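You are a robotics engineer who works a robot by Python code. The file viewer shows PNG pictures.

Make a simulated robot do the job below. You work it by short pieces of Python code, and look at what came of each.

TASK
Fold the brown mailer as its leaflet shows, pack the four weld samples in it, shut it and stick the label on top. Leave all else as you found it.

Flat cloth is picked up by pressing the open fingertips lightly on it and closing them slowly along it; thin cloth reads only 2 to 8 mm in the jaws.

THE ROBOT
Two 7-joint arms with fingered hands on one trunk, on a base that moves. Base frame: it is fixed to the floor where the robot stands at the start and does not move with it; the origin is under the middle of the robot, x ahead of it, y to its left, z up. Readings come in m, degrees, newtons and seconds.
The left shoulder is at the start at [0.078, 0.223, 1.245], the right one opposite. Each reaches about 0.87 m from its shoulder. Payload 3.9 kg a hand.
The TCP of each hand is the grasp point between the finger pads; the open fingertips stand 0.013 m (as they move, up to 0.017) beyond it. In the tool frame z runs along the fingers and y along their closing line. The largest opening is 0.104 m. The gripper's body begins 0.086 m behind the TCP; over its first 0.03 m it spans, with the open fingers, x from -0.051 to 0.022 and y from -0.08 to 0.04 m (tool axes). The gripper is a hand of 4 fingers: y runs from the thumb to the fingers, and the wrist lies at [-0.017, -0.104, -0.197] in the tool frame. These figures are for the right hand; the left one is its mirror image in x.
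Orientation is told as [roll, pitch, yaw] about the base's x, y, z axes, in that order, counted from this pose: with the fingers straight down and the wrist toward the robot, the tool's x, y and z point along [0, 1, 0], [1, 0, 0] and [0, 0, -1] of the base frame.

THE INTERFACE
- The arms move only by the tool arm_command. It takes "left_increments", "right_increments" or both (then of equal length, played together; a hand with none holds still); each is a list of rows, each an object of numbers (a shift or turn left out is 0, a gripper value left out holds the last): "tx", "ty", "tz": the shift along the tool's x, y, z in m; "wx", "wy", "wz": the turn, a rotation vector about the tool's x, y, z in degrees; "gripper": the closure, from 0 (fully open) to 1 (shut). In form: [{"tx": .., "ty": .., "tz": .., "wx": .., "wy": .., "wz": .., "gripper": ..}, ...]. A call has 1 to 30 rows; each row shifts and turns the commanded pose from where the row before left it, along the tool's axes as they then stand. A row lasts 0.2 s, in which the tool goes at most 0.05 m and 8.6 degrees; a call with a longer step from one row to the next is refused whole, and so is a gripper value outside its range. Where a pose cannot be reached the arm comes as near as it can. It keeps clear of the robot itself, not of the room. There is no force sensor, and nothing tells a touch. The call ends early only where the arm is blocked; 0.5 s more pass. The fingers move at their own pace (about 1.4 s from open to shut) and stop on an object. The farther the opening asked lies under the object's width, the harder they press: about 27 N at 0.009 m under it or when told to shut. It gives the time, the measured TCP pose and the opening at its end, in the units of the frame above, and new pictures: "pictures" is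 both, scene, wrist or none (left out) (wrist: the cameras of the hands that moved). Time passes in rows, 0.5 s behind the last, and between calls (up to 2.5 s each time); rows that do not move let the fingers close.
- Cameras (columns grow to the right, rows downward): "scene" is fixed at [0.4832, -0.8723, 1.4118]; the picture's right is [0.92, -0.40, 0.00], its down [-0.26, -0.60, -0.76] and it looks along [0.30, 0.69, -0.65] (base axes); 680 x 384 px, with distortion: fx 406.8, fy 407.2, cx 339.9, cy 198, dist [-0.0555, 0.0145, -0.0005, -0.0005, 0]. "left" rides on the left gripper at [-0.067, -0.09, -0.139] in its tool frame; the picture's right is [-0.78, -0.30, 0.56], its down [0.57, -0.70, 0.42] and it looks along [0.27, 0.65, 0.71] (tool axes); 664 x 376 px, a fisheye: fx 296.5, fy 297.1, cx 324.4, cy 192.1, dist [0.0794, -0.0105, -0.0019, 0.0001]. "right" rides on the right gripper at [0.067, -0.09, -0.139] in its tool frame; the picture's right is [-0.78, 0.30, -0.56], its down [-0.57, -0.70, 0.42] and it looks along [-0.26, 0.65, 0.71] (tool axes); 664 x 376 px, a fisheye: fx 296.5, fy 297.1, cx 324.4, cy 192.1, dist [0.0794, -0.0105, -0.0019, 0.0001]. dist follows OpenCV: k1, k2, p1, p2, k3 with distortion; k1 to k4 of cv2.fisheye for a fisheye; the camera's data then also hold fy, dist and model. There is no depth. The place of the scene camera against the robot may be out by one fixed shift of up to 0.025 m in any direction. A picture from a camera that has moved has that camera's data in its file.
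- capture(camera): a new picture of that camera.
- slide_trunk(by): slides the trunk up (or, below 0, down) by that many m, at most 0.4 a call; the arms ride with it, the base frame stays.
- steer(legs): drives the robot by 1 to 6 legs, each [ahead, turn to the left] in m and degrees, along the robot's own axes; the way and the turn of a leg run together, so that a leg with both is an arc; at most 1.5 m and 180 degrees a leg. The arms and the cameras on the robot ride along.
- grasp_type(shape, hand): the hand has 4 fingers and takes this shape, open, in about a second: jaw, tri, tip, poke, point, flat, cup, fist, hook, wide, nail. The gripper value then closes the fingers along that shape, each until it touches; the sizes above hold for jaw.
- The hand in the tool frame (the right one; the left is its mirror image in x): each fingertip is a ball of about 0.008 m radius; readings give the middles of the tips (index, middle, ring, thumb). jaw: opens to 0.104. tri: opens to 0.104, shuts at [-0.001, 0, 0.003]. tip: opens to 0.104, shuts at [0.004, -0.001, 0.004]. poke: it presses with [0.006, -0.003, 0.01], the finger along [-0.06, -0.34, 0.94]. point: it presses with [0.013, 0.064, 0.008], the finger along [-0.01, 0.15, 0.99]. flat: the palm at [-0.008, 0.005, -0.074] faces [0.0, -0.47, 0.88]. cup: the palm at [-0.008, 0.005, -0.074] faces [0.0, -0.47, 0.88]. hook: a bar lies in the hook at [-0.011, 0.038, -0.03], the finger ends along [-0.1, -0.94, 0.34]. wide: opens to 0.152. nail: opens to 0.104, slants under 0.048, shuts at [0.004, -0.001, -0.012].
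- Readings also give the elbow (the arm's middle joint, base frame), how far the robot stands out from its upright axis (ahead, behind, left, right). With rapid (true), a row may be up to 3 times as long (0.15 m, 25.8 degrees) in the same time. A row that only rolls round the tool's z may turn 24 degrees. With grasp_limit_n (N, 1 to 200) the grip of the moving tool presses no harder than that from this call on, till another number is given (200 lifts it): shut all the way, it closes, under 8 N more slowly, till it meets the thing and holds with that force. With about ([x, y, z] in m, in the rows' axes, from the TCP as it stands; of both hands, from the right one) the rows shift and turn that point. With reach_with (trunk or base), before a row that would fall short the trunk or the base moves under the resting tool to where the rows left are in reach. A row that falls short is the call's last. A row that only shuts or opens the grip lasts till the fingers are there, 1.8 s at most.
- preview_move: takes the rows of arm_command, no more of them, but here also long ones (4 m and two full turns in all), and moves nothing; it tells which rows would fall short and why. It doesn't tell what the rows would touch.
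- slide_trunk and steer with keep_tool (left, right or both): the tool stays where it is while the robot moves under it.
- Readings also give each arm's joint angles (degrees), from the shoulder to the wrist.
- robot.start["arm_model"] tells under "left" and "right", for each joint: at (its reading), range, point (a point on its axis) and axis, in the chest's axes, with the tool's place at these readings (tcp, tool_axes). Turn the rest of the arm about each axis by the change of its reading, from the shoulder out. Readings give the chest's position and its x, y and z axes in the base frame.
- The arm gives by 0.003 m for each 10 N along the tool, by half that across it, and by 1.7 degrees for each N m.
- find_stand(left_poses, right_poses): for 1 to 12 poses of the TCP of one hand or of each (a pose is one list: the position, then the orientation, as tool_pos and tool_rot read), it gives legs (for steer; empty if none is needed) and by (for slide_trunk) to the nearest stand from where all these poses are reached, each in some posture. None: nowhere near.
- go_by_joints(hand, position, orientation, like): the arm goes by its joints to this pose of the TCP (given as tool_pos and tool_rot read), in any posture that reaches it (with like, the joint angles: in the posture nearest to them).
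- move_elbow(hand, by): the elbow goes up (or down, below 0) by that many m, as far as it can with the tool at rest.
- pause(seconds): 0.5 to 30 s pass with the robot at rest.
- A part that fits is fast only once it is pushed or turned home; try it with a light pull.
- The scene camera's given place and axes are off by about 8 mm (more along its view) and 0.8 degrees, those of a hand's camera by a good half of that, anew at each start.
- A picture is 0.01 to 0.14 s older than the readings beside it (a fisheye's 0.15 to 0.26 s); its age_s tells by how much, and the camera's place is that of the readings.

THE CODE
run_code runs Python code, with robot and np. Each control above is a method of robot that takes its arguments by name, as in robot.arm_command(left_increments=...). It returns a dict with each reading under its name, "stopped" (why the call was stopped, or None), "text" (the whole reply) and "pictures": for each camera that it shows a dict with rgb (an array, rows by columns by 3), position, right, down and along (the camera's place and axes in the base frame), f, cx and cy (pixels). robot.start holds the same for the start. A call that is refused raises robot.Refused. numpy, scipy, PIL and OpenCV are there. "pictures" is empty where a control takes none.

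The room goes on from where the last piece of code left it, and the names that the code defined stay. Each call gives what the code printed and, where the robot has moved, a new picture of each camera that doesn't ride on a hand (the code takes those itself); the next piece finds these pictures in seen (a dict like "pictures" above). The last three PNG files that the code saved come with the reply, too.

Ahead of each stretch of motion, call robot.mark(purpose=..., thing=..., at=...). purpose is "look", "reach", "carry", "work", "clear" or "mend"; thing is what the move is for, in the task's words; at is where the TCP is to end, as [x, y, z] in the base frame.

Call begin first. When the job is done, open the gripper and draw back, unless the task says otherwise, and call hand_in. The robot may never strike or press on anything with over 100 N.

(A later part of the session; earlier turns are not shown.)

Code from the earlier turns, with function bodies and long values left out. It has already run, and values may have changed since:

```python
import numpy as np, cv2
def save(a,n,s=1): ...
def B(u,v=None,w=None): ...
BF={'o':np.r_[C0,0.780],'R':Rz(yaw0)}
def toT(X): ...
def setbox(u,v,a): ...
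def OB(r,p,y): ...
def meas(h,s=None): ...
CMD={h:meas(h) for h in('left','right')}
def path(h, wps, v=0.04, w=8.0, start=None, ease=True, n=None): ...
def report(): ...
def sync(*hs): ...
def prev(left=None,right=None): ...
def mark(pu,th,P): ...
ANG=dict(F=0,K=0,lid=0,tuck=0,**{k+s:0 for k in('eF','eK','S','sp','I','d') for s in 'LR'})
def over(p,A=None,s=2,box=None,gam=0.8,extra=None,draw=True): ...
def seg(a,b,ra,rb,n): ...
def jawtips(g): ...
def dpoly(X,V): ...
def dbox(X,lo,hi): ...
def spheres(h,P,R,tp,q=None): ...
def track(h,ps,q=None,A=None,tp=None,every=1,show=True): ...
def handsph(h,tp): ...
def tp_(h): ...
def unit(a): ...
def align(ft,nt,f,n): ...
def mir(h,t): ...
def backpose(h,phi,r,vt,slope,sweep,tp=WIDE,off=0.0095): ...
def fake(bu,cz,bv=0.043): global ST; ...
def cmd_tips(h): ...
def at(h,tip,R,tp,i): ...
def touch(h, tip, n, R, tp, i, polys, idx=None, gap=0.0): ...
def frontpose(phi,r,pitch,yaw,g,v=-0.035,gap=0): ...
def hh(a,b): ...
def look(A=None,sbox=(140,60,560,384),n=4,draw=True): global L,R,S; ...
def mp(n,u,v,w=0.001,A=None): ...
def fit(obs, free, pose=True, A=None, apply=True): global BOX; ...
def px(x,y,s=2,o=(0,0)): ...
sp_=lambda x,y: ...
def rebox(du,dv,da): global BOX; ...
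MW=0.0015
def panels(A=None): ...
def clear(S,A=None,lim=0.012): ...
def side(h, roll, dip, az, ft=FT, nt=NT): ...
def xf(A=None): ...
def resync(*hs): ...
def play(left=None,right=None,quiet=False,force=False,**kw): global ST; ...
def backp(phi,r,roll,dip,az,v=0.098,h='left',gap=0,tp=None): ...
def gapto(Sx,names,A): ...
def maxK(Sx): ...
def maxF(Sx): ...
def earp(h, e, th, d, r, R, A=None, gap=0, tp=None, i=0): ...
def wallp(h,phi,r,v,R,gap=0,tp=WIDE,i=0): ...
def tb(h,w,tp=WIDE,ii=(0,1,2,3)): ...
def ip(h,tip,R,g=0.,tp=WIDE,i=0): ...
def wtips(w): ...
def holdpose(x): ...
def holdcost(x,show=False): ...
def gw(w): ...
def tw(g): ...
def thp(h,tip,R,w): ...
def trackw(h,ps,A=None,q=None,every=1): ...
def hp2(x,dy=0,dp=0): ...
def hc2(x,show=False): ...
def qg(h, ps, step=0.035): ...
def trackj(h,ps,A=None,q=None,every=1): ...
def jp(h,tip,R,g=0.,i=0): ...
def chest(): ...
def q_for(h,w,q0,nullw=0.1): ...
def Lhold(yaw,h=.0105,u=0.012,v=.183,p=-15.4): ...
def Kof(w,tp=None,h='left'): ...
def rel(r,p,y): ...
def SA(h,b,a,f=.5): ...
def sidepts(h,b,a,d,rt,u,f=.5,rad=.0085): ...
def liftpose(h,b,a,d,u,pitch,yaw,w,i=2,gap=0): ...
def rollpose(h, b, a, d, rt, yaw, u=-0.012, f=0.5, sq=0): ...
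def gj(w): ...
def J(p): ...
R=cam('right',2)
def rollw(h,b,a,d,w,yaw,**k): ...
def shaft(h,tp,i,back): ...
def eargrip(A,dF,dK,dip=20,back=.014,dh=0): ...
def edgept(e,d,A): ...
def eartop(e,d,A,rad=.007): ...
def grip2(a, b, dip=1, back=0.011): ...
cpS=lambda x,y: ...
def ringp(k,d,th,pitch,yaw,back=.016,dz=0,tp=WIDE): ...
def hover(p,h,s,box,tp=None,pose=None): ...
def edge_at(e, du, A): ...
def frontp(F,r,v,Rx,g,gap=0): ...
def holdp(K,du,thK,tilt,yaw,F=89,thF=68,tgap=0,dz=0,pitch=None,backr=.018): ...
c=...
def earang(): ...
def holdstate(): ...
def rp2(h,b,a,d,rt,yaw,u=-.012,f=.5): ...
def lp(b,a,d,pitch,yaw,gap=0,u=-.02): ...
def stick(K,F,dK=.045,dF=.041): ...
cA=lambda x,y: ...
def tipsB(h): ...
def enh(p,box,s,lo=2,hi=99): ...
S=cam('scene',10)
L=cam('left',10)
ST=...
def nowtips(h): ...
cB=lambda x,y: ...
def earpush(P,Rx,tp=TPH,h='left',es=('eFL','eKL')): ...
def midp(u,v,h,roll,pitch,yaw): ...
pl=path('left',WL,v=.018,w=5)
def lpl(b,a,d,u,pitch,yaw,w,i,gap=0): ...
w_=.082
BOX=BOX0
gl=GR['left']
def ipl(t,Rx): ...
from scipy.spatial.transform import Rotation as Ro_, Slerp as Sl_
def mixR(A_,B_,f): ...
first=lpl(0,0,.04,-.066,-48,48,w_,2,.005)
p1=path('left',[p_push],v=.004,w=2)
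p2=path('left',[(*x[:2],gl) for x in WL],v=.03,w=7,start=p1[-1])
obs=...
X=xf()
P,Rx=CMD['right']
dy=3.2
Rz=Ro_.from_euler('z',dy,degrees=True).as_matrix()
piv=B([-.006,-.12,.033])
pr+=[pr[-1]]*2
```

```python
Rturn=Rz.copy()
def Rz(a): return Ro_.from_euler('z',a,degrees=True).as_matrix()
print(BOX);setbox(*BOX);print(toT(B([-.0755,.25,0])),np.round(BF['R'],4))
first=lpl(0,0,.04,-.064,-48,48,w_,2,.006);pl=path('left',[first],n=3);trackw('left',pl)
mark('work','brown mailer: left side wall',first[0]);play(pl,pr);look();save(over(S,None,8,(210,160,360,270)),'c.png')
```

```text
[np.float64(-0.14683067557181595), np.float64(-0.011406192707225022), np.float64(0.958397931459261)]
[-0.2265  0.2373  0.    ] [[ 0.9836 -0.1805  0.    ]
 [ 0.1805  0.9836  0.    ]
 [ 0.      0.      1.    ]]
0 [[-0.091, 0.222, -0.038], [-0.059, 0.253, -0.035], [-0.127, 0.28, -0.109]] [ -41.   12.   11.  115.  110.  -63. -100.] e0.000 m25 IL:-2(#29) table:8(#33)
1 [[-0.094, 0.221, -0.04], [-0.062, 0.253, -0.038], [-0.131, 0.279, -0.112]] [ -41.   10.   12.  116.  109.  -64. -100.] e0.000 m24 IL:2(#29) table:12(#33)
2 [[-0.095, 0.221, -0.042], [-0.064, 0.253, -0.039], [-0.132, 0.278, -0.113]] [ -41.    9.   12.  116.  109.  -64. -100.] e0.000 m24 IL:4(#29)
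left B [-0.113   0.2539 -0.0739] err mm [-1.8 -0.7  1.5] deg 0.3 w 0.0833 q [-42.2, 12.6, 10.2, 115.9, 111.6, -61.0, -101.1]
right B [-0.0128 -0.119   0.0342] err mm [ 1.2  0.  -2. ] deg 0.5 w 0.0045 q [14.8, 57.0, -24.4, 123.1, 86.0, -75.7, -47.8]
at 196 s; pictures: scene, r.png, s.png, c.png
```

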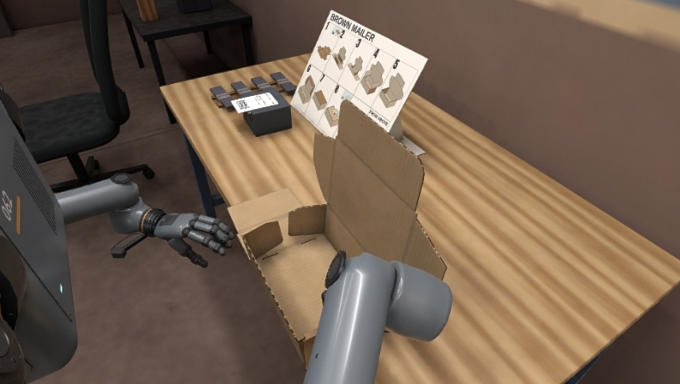

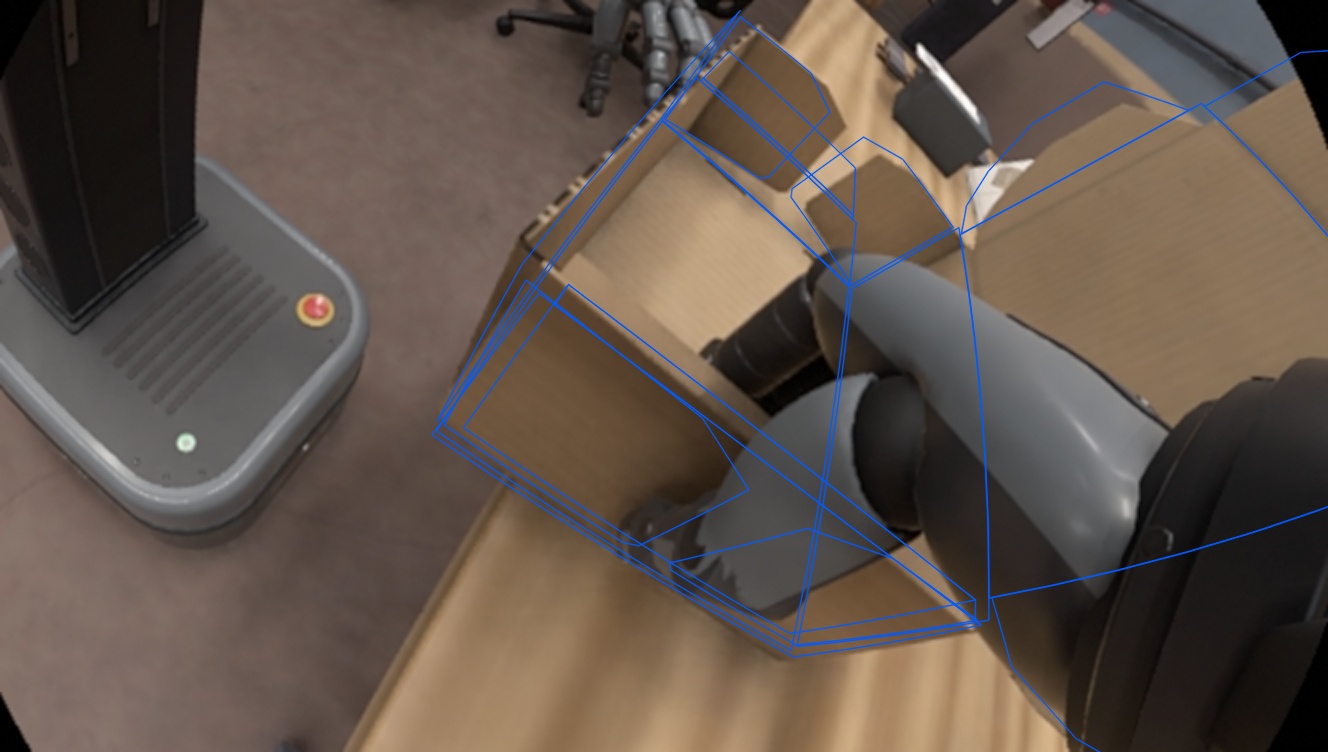

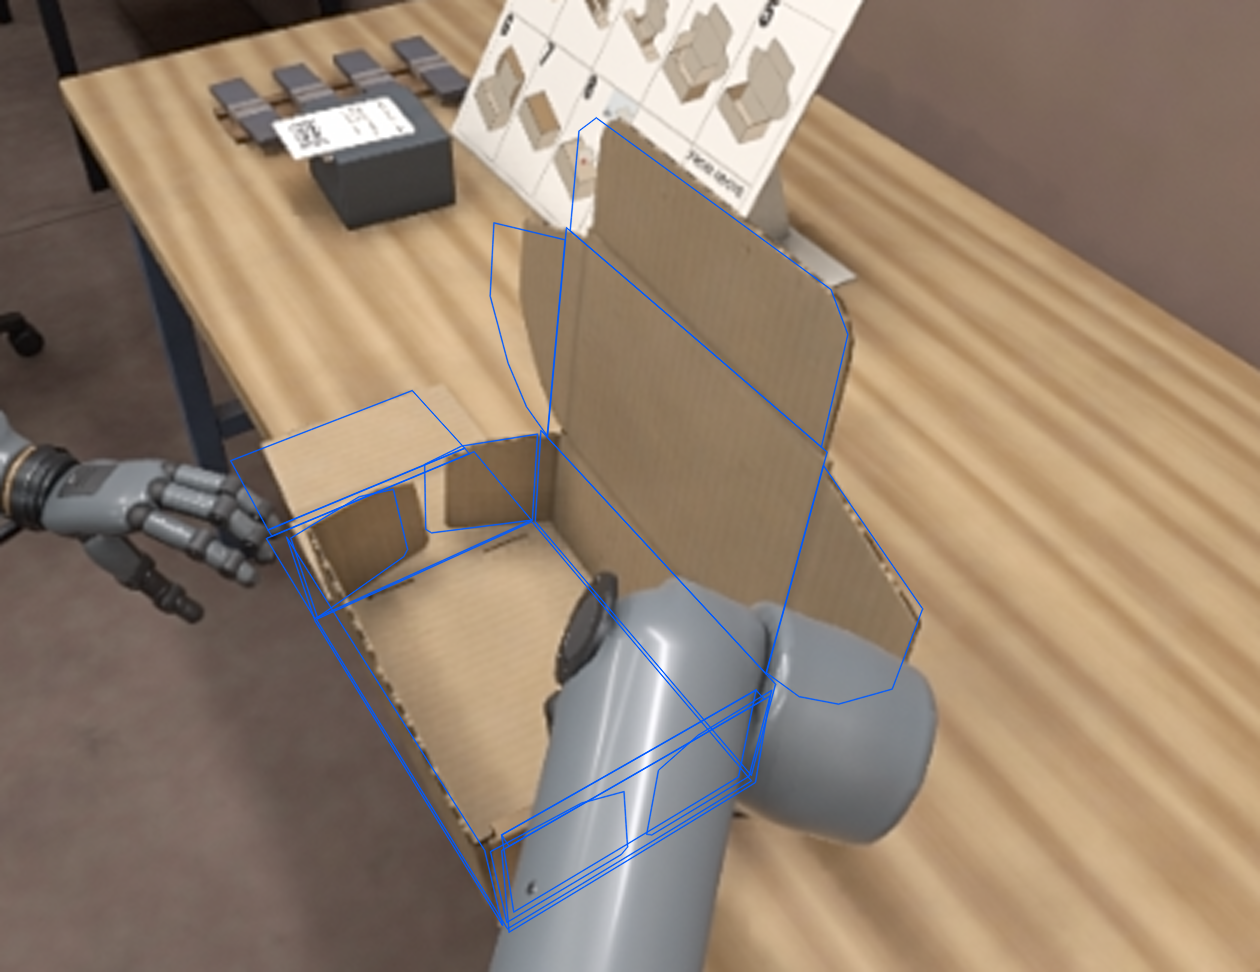

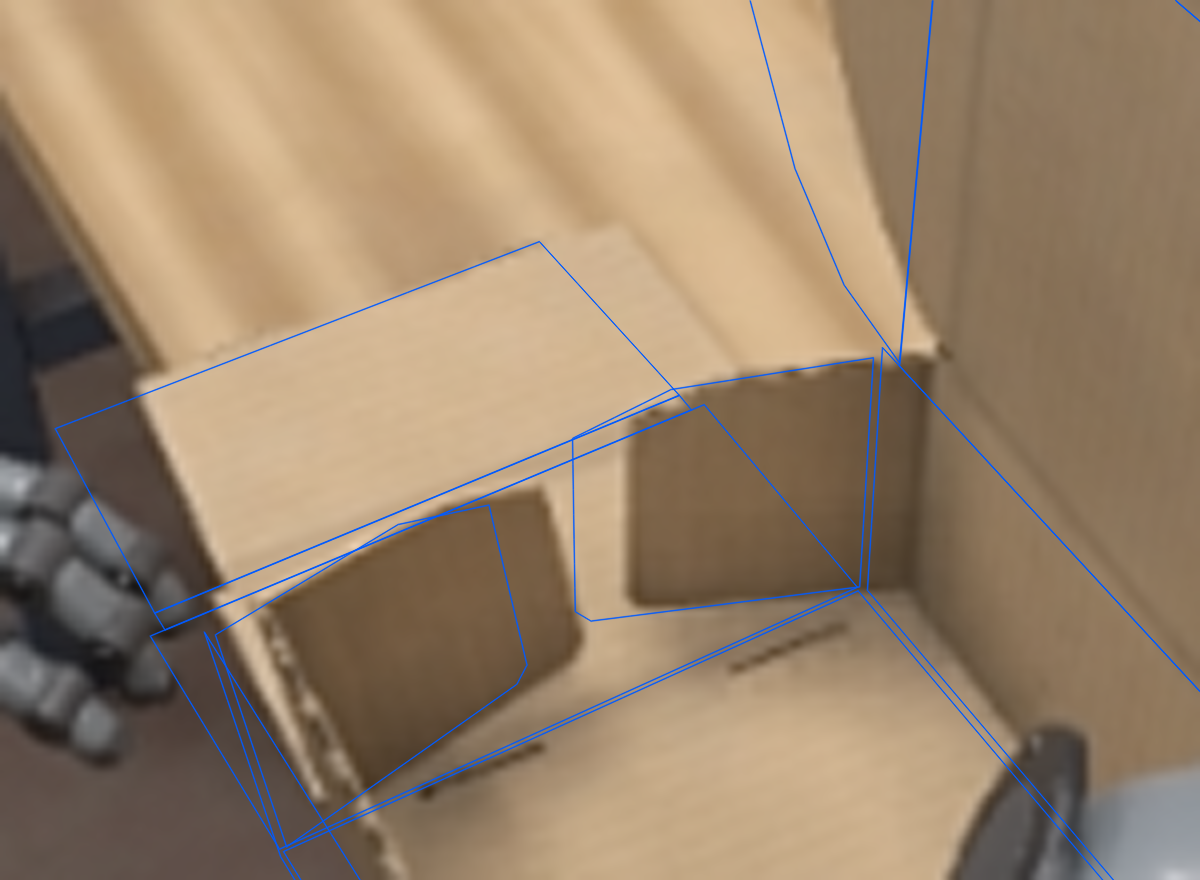

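```python
BOX=[-0.1401,-0.0118,-2.24];setbox(*BOX);print(np.array(ST['right_fingertips']))
Rd=OB(0,-46,-38)
hp=.003+.0067
WL=[ipl((-.135,.222,-.01),OB(0,-47,-45)),ipl((-.11,.23,.028),OB(0,-46,-41)),ipl((-.05,.235,.026),Rd),(*ipl((-.035,.235,hp+.002),Rd),.012)]
p1=path('left',WL,v=.025,w=5)
p2=path('left',[ipl((-.035,.235,hp-.0035),Rd)],n=2,start=p1[-1],ease=False)
p3=path('left',[ipl((-.057,.2345,hp-.0035),OB(0,-46,-36))],v=.005,start=p2[-1])
trackw('left',p1+p2+p3[-1:]);prev(p1+p2+p3);
```

```text
[[ 0.0077  0.009   0.0047]
 [-0.011   0.0094  0.0021]
 [-0.0304  0.0073 -0.0002]
 [ 0.0008 -0.0106  0.0016]]
0 [[-0.124, 0.217, -0.032], [-0.095, 0.251, -0.029], [-0.165, 0.273, -0.103]] [ -44.   11.   12.  118.  111.  -63. -100.] e0.000 m21 
1 [[-0.134, 0.221, -0.013], [-0.104, 0.255, -0.01], [-0.175, 0.277, -0.083]] [-47.  10.  13. 123. 110. -64. -97.] e0.000 m19 
2 [[-0.128, 0.225, 0.01], [-0.099, 0.26, 0.013], [-0.171, 0.281, -0.059]] [-48.   9.  15. 128. 108. -63. -93.] e0.000 m16 
3 [[-0.111, 0.229, 0.028], [-0.084, 0.265, 0.031], [-0.157, 0.284, -0.041]] [-48.   9.  15. 131. 105. -60. -88.] e0.000 m12 
4 [[-0.089, 0.231, 0.028], [-0.063, 0.268, 0.031], [-0.136, 0.285, -0.04]] [-45.   9.  14. 131. 102. -58. -85.] e0.000 m13 
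5 [[-0.062, 0.234, 0.028], [-0.036, 0.27, 0.03], [-0.109, 0.286, -0.041]] [-41.  10.  13. 129.  99. -55. -83.] e0.000 m15 
6 [[-0.045, 0.235, 0.026], [-0.02, 0.272, 0.028], [-0.094, 0.286, -0.043]] [-38.  10.  12. 128.  98. -53. -81.] e0.000 m16 
7 [[-0.036, 0.235, 0.018], [-0.011, 0.272, 0.02], [-0.085, 0.286, -0.051]] [-36.  10.  12. 125.  98. -53. -82.] e0.000 m18 IL:7(#20) table:10(#7)
8 [[-0.034, 0.234, 0.012], [-0.009, 0.272, 0.015], [-0.083, 0.286, -0.057]] [-36.  11.  11. 124.  98. -52. -82.] e0.000 m19 IL:1(#20) table:4(#7)
9 [[-0.034, 0.234, 0.01], [-0.009, 0.272, 0.012], [-0.083, 0.286, -0.059]] [-36.  11.  11. 124.  98. -52. -83.] e0.000 m20 IL:-1(#20) table:2(#7)
10 [[-0.034, 0.234, 0.007], [-0.009, 0.272, 0.01], [-0.083, 0.286, -0.062]] [-36.  11.  11. 123.  99. -52. -83.] e0.000 m20 IL:-4(#20) table:-1(#7)
11 [[-0.056, 0.234, 0.007], [-0.032, 0.272, 0.01], [-0.106, 0.284, -0.062]] [-41.   9.  11. 126. 100. -52. -86.] e0.000 m17 IL:-4(#20) table:-1(#7)
17 rows: every row is in reach
left fingertips at the last pose, as now bent (base frame): [[0.545, -0.226, 0.788], [0.556, -0.207, 0.788], [0.565, -0.186, 0.79], [0.49, -0.183, 0.718]]
at 196 s; pictures: scene
```

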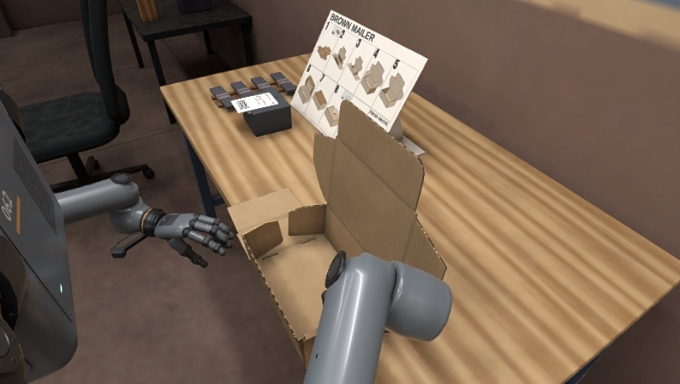

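```python
p2=path('left',[ipl((-.035,.235,hp-.0048),Rd)],n=2,start=p1[-1],ease=False)
p3=path('left',[ipl((-.057,.2345,hp-.0048),OB(0,-46,-36))],v=.005,start=p2[-1])
mark('mend','brown mailer: left flap back over the table edge',p3[-1][0]);play(p1+p2+[p2[-1]]+p3);print(tipsB('left'));look();save(over(S,None,8,(210,160,360,270)),'c.png')
```

```text
left B [-0.0789  0.2637 -0.0231] err mm [ 0.8 -0.8  3.8] deg 0.1 w 0.081 q [-41.5, 13.9, 9.3, 126.3, 103.3, -47.3, -86.8]
right B [-0.0131 -0.1194  0.0343] err mm [ 1.   0.  -1.9] deg 0.5 w 0.0032 q [14.8, 57.0, -24.4, 123.1, 86.0, -75.8, -47.9]
[[-0.0557  0.2333  0.0095]
 [-0.0427  0.2504  0.009 ]
 [-0.0312  0.2711  0.0105]
 [-0.1045  0.2832 -0.062 ]]
at 200 s; pictures: scene, r.png, s.png, c.png
```

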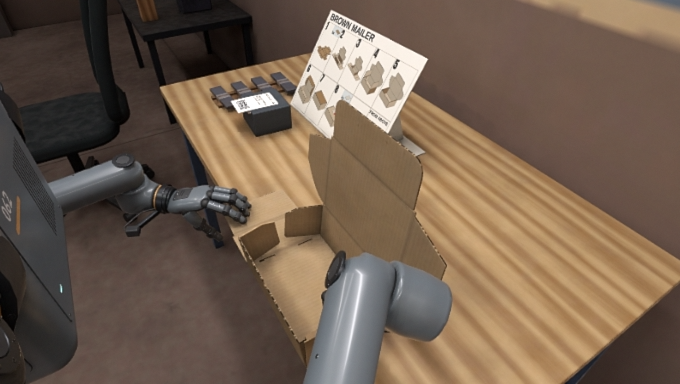

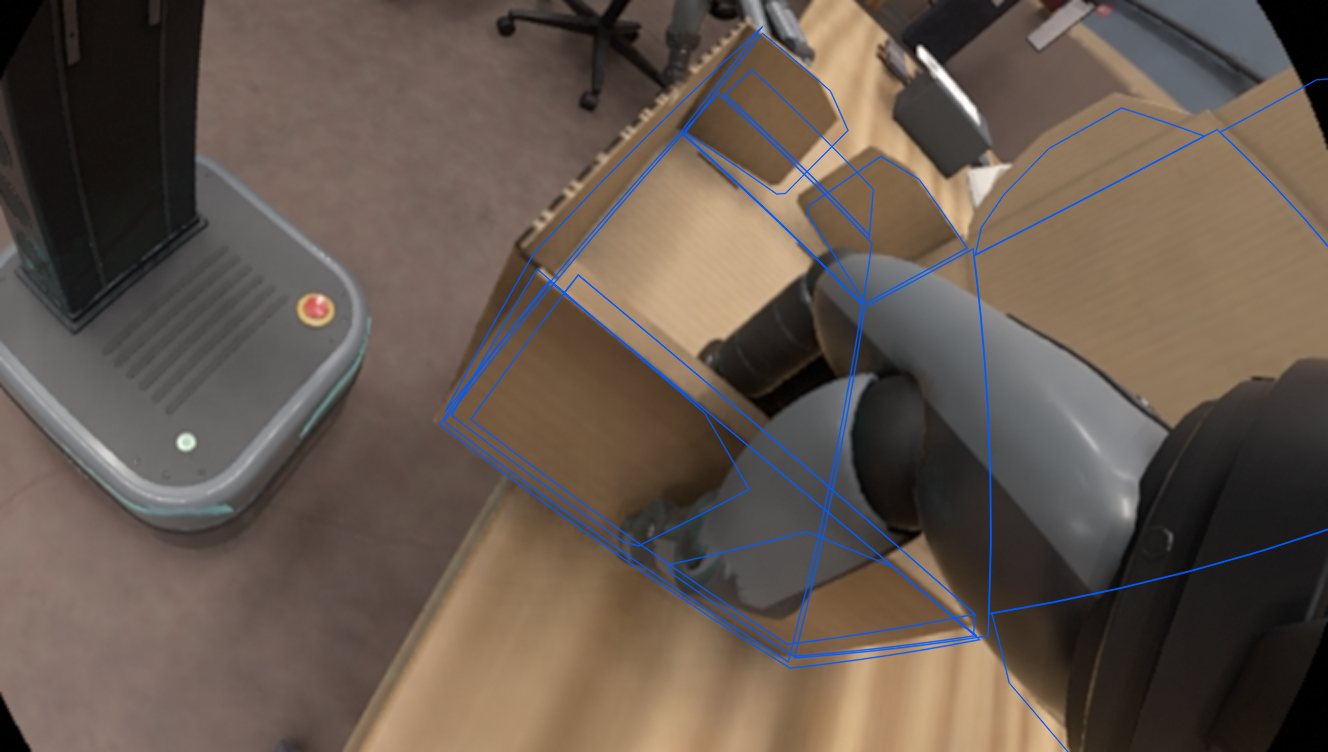

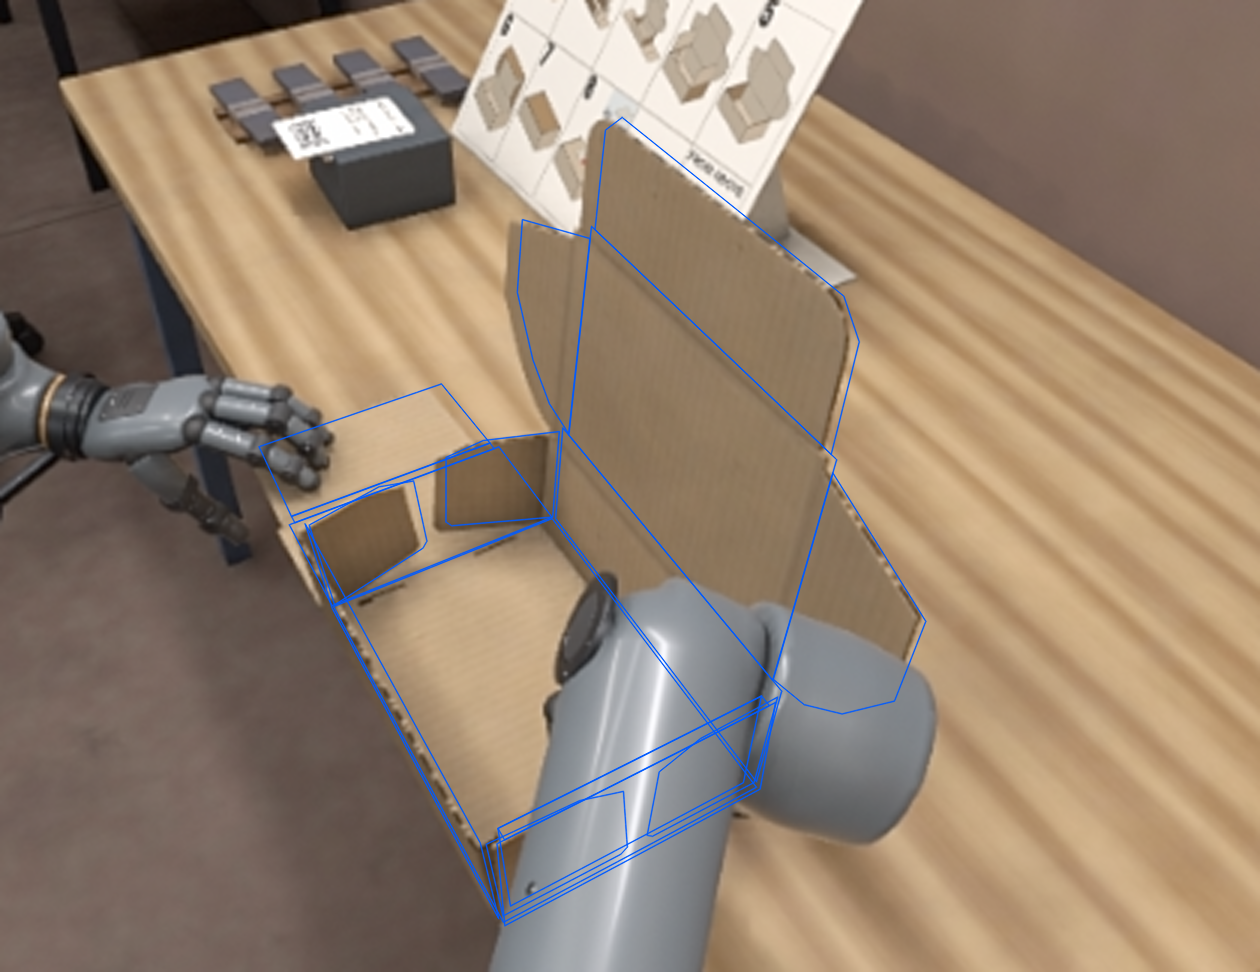

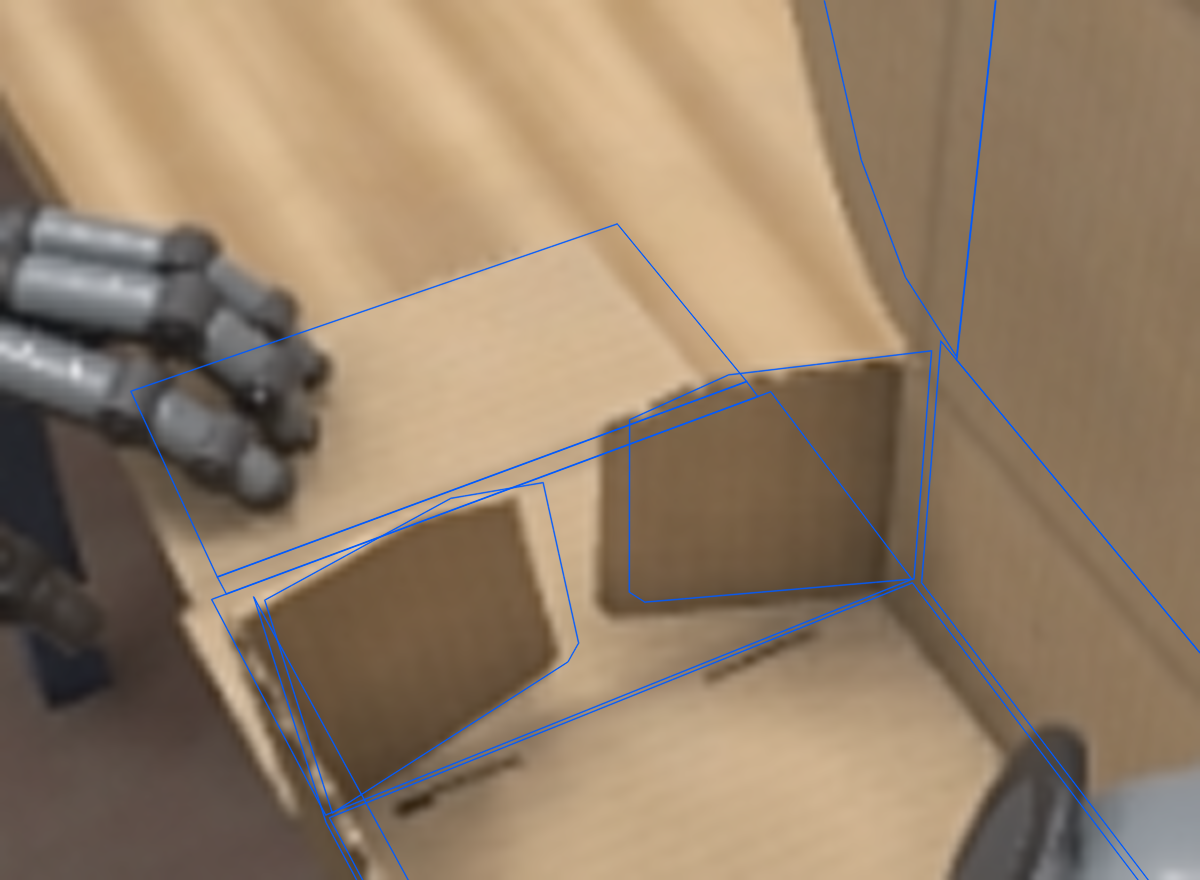

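```python
p3=path('left',[ipl((-.071,.234,hp-.0052),OB(0,-46,-35))],v=.004)
WL=[(*ipl((-.085,.233,.017),OB(0,-46,-37)),.008),ipl((-.125,.225,.014),OB(0,-47,-42)),ipl((-.145,.218,-.015),OB(0,-48,-47)),ipl((-.138,.216,-.044),OB(0,-48,-48))]
p4=path('left',WL,v=.02,w=5,start=p3[-1])
P,Rx=CMD['right'];pr=[(P,Rx,1.)]*len(p3)+[(P+[0,0,-.0022],Rx,1.),(P+[0,0,-.0045],Rx,1.)]
pl=p3+[p3[-1]]*2+p4;trackw('left',p4,every=2)
play(pl,pr);look();save(over(S,None,8,(210,160,360,270)),'c.png')
```

```text
0 [[-0.071, 0.233, 0.009], [-0.048, 0.272, 0.012], [-0.122, 0.283, -0.06]] [-44.  12.  10. 128. 104. -49. -88.] e0.000 m16 IL:-2(#20) table:1(#20)
2 [[-0.085, 0.232, 0.018], [-0.06, 0.27, 0.02], [-0.134, 0.283, -0.051]] [-46.  10.  12. 130. 104. -53. -88.] e0.000 m14 IL:7(#20) table:11(#20)
4 [[-0.124, 0.224, 0.015], [-0.097, 0.26, 0.017], [-0.168, 0.279, -0.055]] [-49.   8.  14. 129. 108. -62. -93.] e0.000 m15 
6 [[-0.144, 0.217, -0.017], [-0.114, 0.25, -0.014], [-0.182, 0.274, -0.088]] [-46.   8.  15. 121. 109. -69. -98.] e0.000 m19 
8 [[-0.137, 0.215, -0.043], [-0.106, 0.248, -0.041], [-0.174, 0.273, -0.115]] [ -42.    8.   14.  115.  109.  -70. -101.] e0.000 m23 
left B [-0.1553  0.2489 -0.0757] err mm [-2.1 -0.4  1.4] deg 0.3 w 0.0821 q [-43.8, 13.8, 10.9, 115.1, 113.9, -64.9, -103.5]
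right B [-0.013  -0.1192  0.0339] err mm [1.1 0.3 2.2] deg 0.7 w 0.0034 q [14.8, 57.0, -24.5, 123.0, 85.8, -75.6, -48.1]
at 203 s; pictures: scene, r.png, s.png, c.png
```

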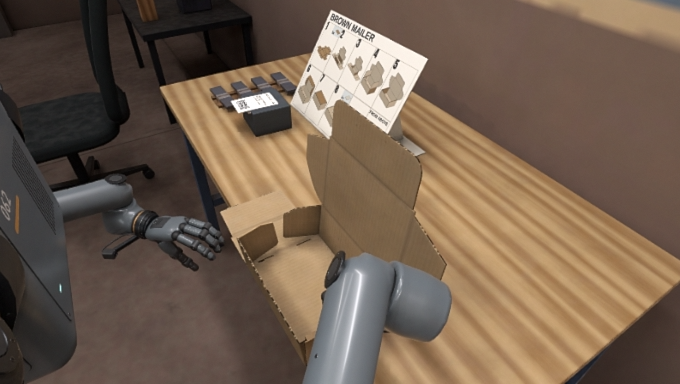

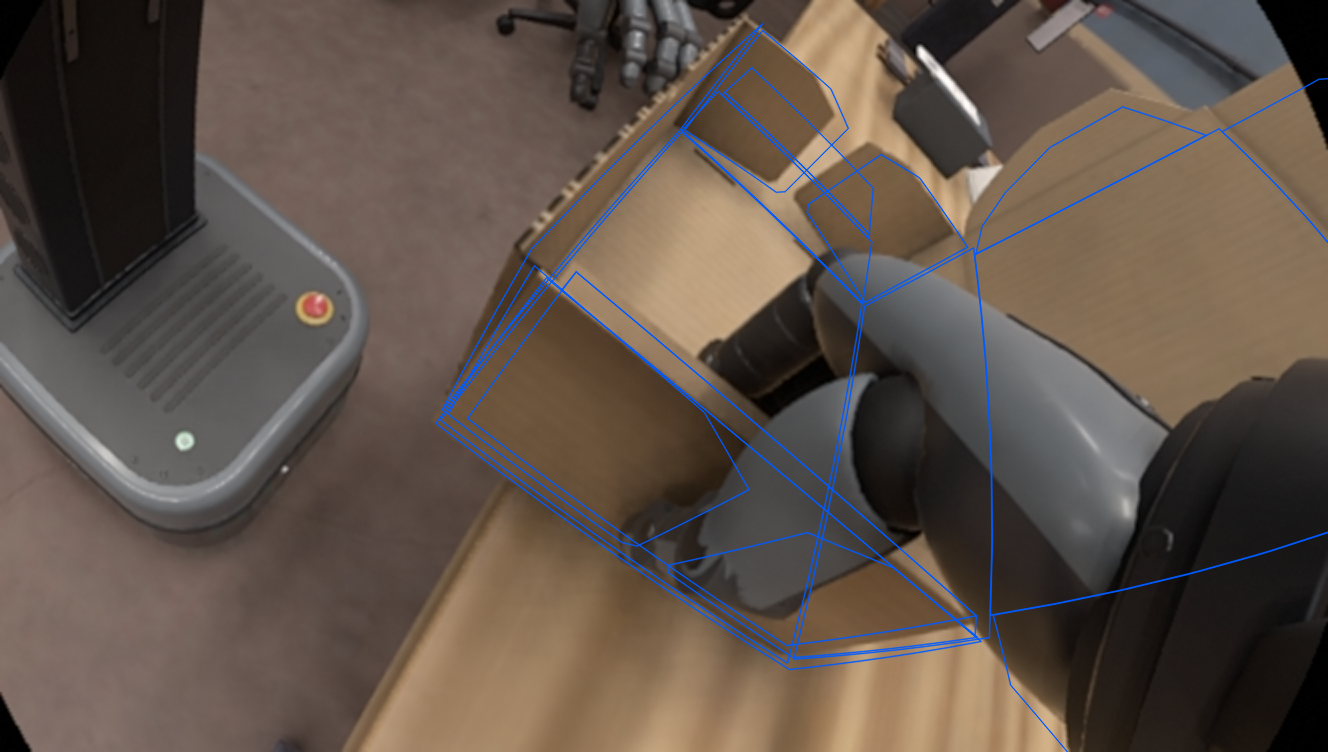

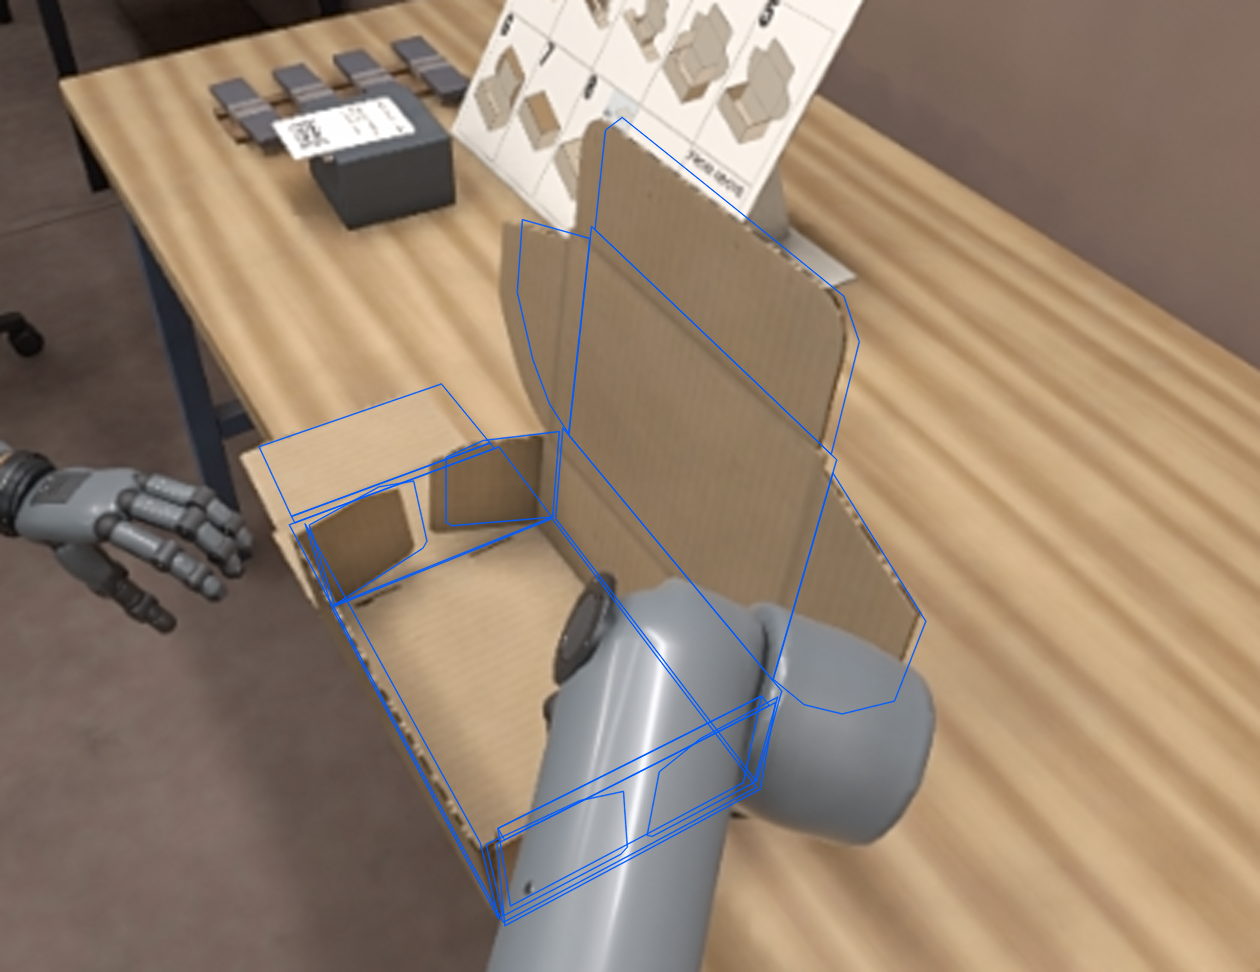

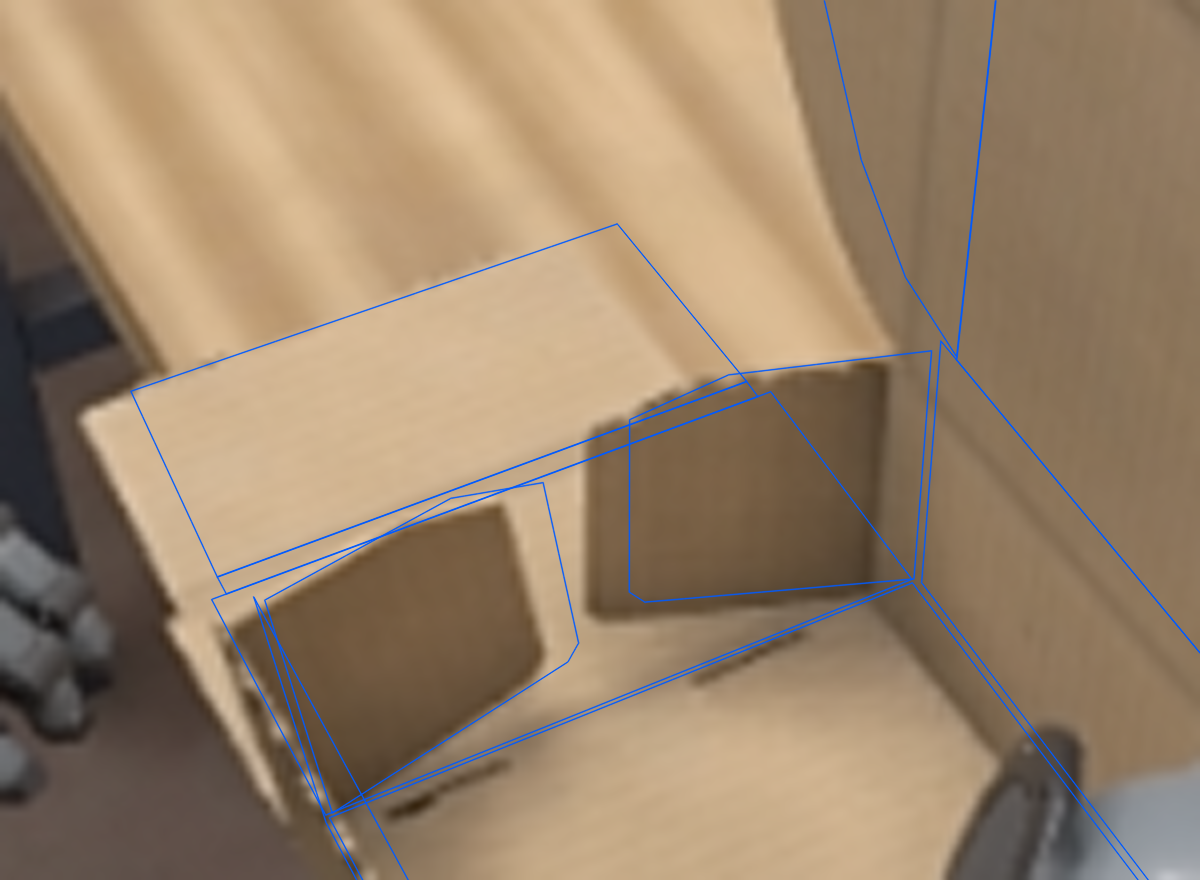

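```python
obs=[(S,cpS(388,815),'floor',-.0585,.1167),(S,cpS(512,763),'floor',-.0255,.1167),(S,cpS(693,683),'floor',.0255,.1167),(S,cpS(806,633),'floor',.0585,.1167),(S,cpS(222,628),'F',-.162,.12),(S,cpS(893,355),'K',.162,.12),(S,cpS(503,503),'eFL',-.144,.194),(S,cpS(588,432),'eKL',.144,.194),(S,sp_(483,848),'F',-.162,-.12),(S,sp_(920,617),'dR',.282,-.186),(S,sp_(503,222),'dL',.282,.186),(S,cpS(78,415),'IL',-.074,.293),(S,cpS(165,625),'SL',-.081,.206)]
fit(obs,['K','F','eKL','eFL','SL']);print(toT(B([-.0755,.25,0])))
spec=[(0,0,.04,-.063,-52,48,w_,2,.004),(12,1,.04,-.061,-52,50,w_,2),(22,3,.042,-.057,-52,53,w_,2),(30,5,.044,-.053,-52,56,w_,2)]
W=[lpl(*s) for s in spec];trackw('left',W,[SA('left',s[0],s[1]) for s in spec])
p1=path('left',[ipl((-.118,.22,-.046),OB(0,-50,-48)),W[0]],v=.014);p2=path('left',W[1:],v=.01,start=p1[-1]);trackw('left',p1)
mark('work','brown mailer: left side wall',p2[-1][0]);play(p1+p2);ANG.update(SA('left',30,5));look();save(over(S,None,8,(210,160,360,270)),'c.png')
```

```text
box [-0.1463 -0.0121 -0.2651] {'K': 85.2, 'F': 86.9, 'eKL': 70.7, 'eFL': 78.2, 'SL': 0.5} res [-0.2  0.7 -0.2  0.4  0.2  0.4  0.4  0.4 -0.1 -1.   0.5 -0.7  0.2 -0.3 -0.1  0.  -0.3  0.2  0.1 -0.3 -0.5  0.2 -0.2  0.1  0.1 -0.1]
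[-0.2207  0.2382  0.    ]
0 [[-0.094, 0.221, -0.036], [-0.063, 0.253, -0.034], [-0.128, 0.274, -0.112]] [ -38.   10.   13.  111.  114.  -67. -103.] e0.000 m27 IL:2(#29) table:6(#33)
1 [[-0.093, 0.226, -0.002], [-0.061, 0.257, 0.001], [-0.125, 0.28, -0.077]] [-39.  11.  15. 117. 113. -68. -97.] e0.000 m26 IL:-1(#29) table:3(#33)
2 [[-0.091, 0.226, 0.028], [-0.057, 0.255, 0.031], [-0.12, 0.282, -0.047]] [-39.  12.  16. 121. 113. -70. -92.] e0.000 m22 IL:0(#29)
3 [[-0.088, 0.221, 0.054], [-0.053, 0.249, 0.056], [-0.114, 0.279, -0.022]] [-38.  13.  17. 125. 112. -71. -87.] e0.000 m19 IL:0(#18)
0 [[-0.119, 0.219, -0.045], [-0.087, 0.251, -0.043], [-0.154, 0.276, -0.118]] [ -42.   10.   12.  113.  113.  -67. -104.] e0.000 m23 
1 [[-0.11, 0.22, -0.044], [-0.078, 0.252, -0.042], [-0.144, 0.275, -0.119]] [ -40.    9.   13.  112.  112.  -68. -104.] e0.000 m25 
2 [[-0.1, 0.22, -0.041], [-0.068, 0.253, -0.038], [-0.134, 0.274, -0.116]] [ -39.    8.   14.  111.  112.  -69. -103.] e0.000 m27 IL:9(#29)
3 [[-0.094, 0.221, -0.036], [-0.063, 0.253, -0.034], [-0.128, 0.274, -0.112]] [ -38.    7.   14.  111.  111.  -69. -102.] e0.000 m28 IL:2(#29) table:6(#33)
left B [-0.0987  0.2537  0.019 ] err mm [-0.7 -1.2  1.6] deg 0.5 w 0.0821 q [-39.3, 19.7, 14.9, 124.8, 117.0, -65.6, -89.5]
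right B [-0.0106 -0.1184  0.0338] err mm [1.4 0.1 2.1] deg 0.6 w 0.0036 q [14.6, 56.9, -24.5, 123.0, 85.8, -75.4, -48.0]
at 207 s; pictures: scene, r.png, s.png, c.png
```

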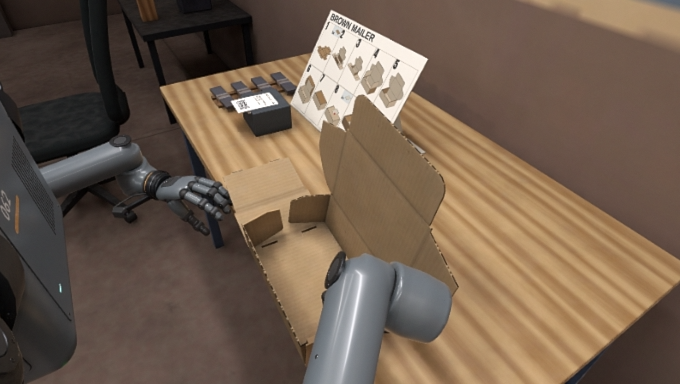

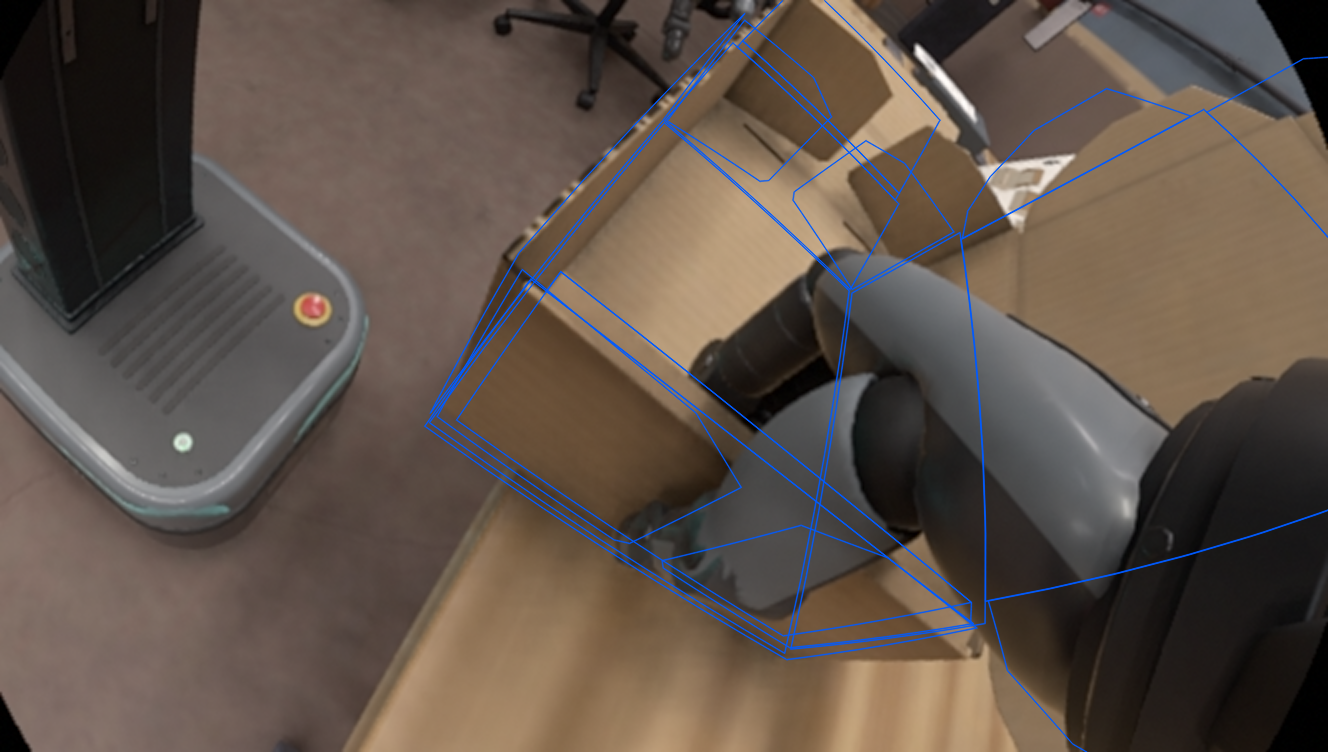

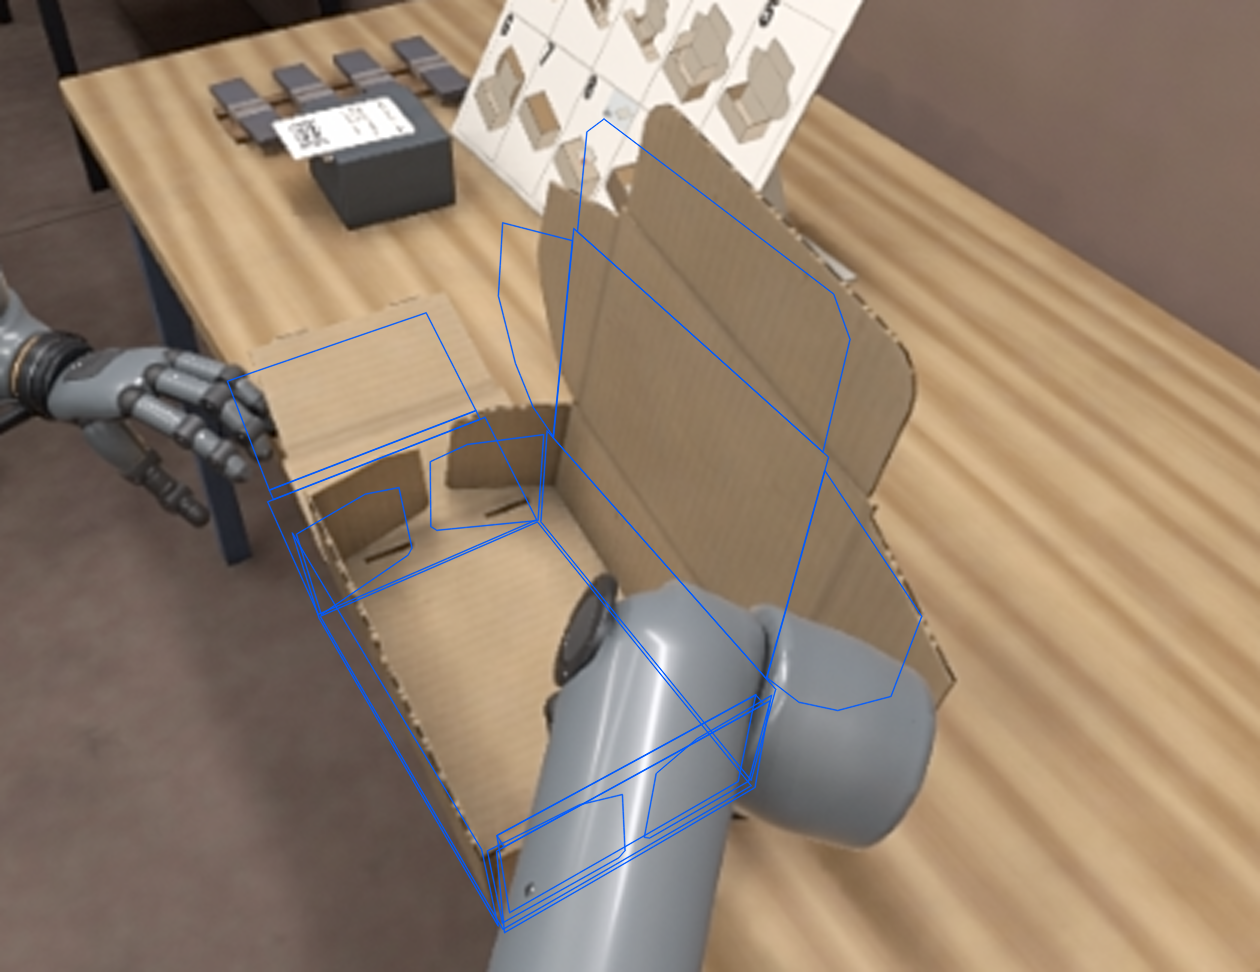

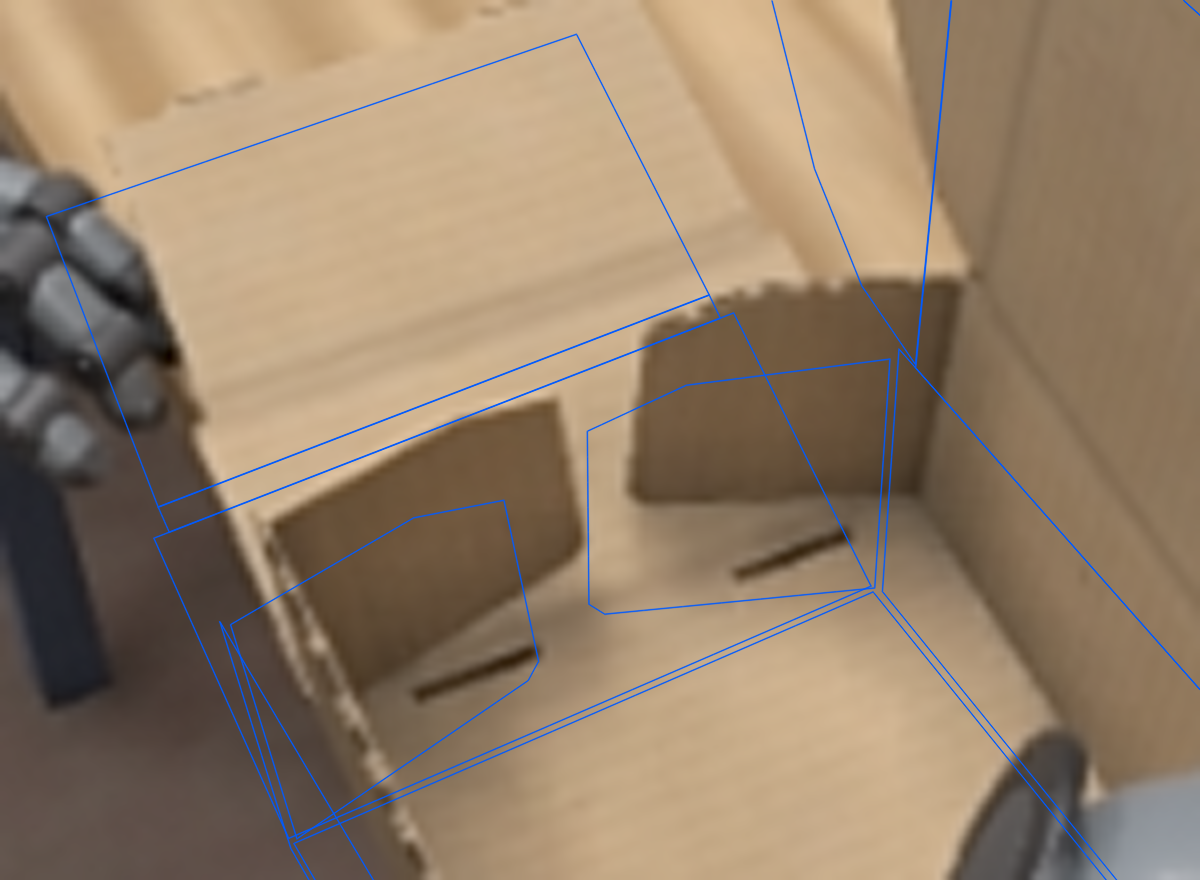

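```python
obs=[(S,cpS(415,697),'floor',-.0585,.1167),(S,cpS(540,650),'floor',-.0255,.1167),(S,cpS(735,575),'floor',.0255,.1167),(S,cpS(850,533),'floor',.0585,.1167),(S,cpS(266,527),'F',-.162,.12),(S,cpS(970,272),'K',.162,.12),(S,cpS(555,398),'eFL',-.144,.194),(S,cpS(648,330),'eKL',.144,.194),(S,sp_(487,855),'F',-.162,-.12),(S,sp_(955,678),'dR',.282,-.186),(S,sp_(550,182),'dL',.282,.186),(S,cpS(100,135),'IL',-.074,.293),(S,sp_(445,291),'IL',.074,.293),(S,cpS(192,432),'SL',-.081,.206),(S,cpS(778,230),'SL',.081,.206),
(L,None,None,0,0)][:-1]+[(R,px(504,255),'F',-.162,-.12),(R,px(430,420),'SR',-.081,-.1235,0)]
ANG.update(roll=8,H=17,SL=15,spL=0,IL=0)
fit(obs,['eKL','eFL','SL','IL','roll','H']);print(tipsB('left'),tipsB('right'));look();trackw('left',[(*meas('left')[:2],gl)])
```

```text
box [-0.1411 -0.0144 -3.2481] {'eKL': 71.2, 'eFL': 77.9, 'SL': 12.3, 'IL': 4.1, 'roll': 7.3, 'H': 20.1} res [-0.2  1.1  0.3  0.8  0.   1.1  0.7  0.6 -0.7 -1.3  0.4 -0.6  0.2 -0.2 -0.2  0.  -0.3  0.7  1.5  0.5 -1.1 -0.  -0.4  0.2  0.2 -0.1 -0.3  0.   0.8  0.1  1.4
  1.1 -1.3 -2.4]
[[-0.1058  0.2172  0.0552]
 [-0.0884  0.2298  0.0548]
 [-0.072   0.2466  0.0581]
 [-0.1334  0.2729 -0.023 ]] [[-0.0179 -0.1091  0.0298]
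 [ 0.0014 -0.1076  0.0321]
 [ 0.0192 -0.1089  0.0351]
 [-0.0106 -0.1281  0.0314]]
0 [[-0.106, 0.217, 0.055], [-0.072, 0.247, 0.058], [-0.135, 0.274, -0.021]] [-39.  17.  16. 125. 115. -68. -89.] e0.000 m18 IL:8(#30)
at 207 s; pictures: l.png, r.png, s.png
```

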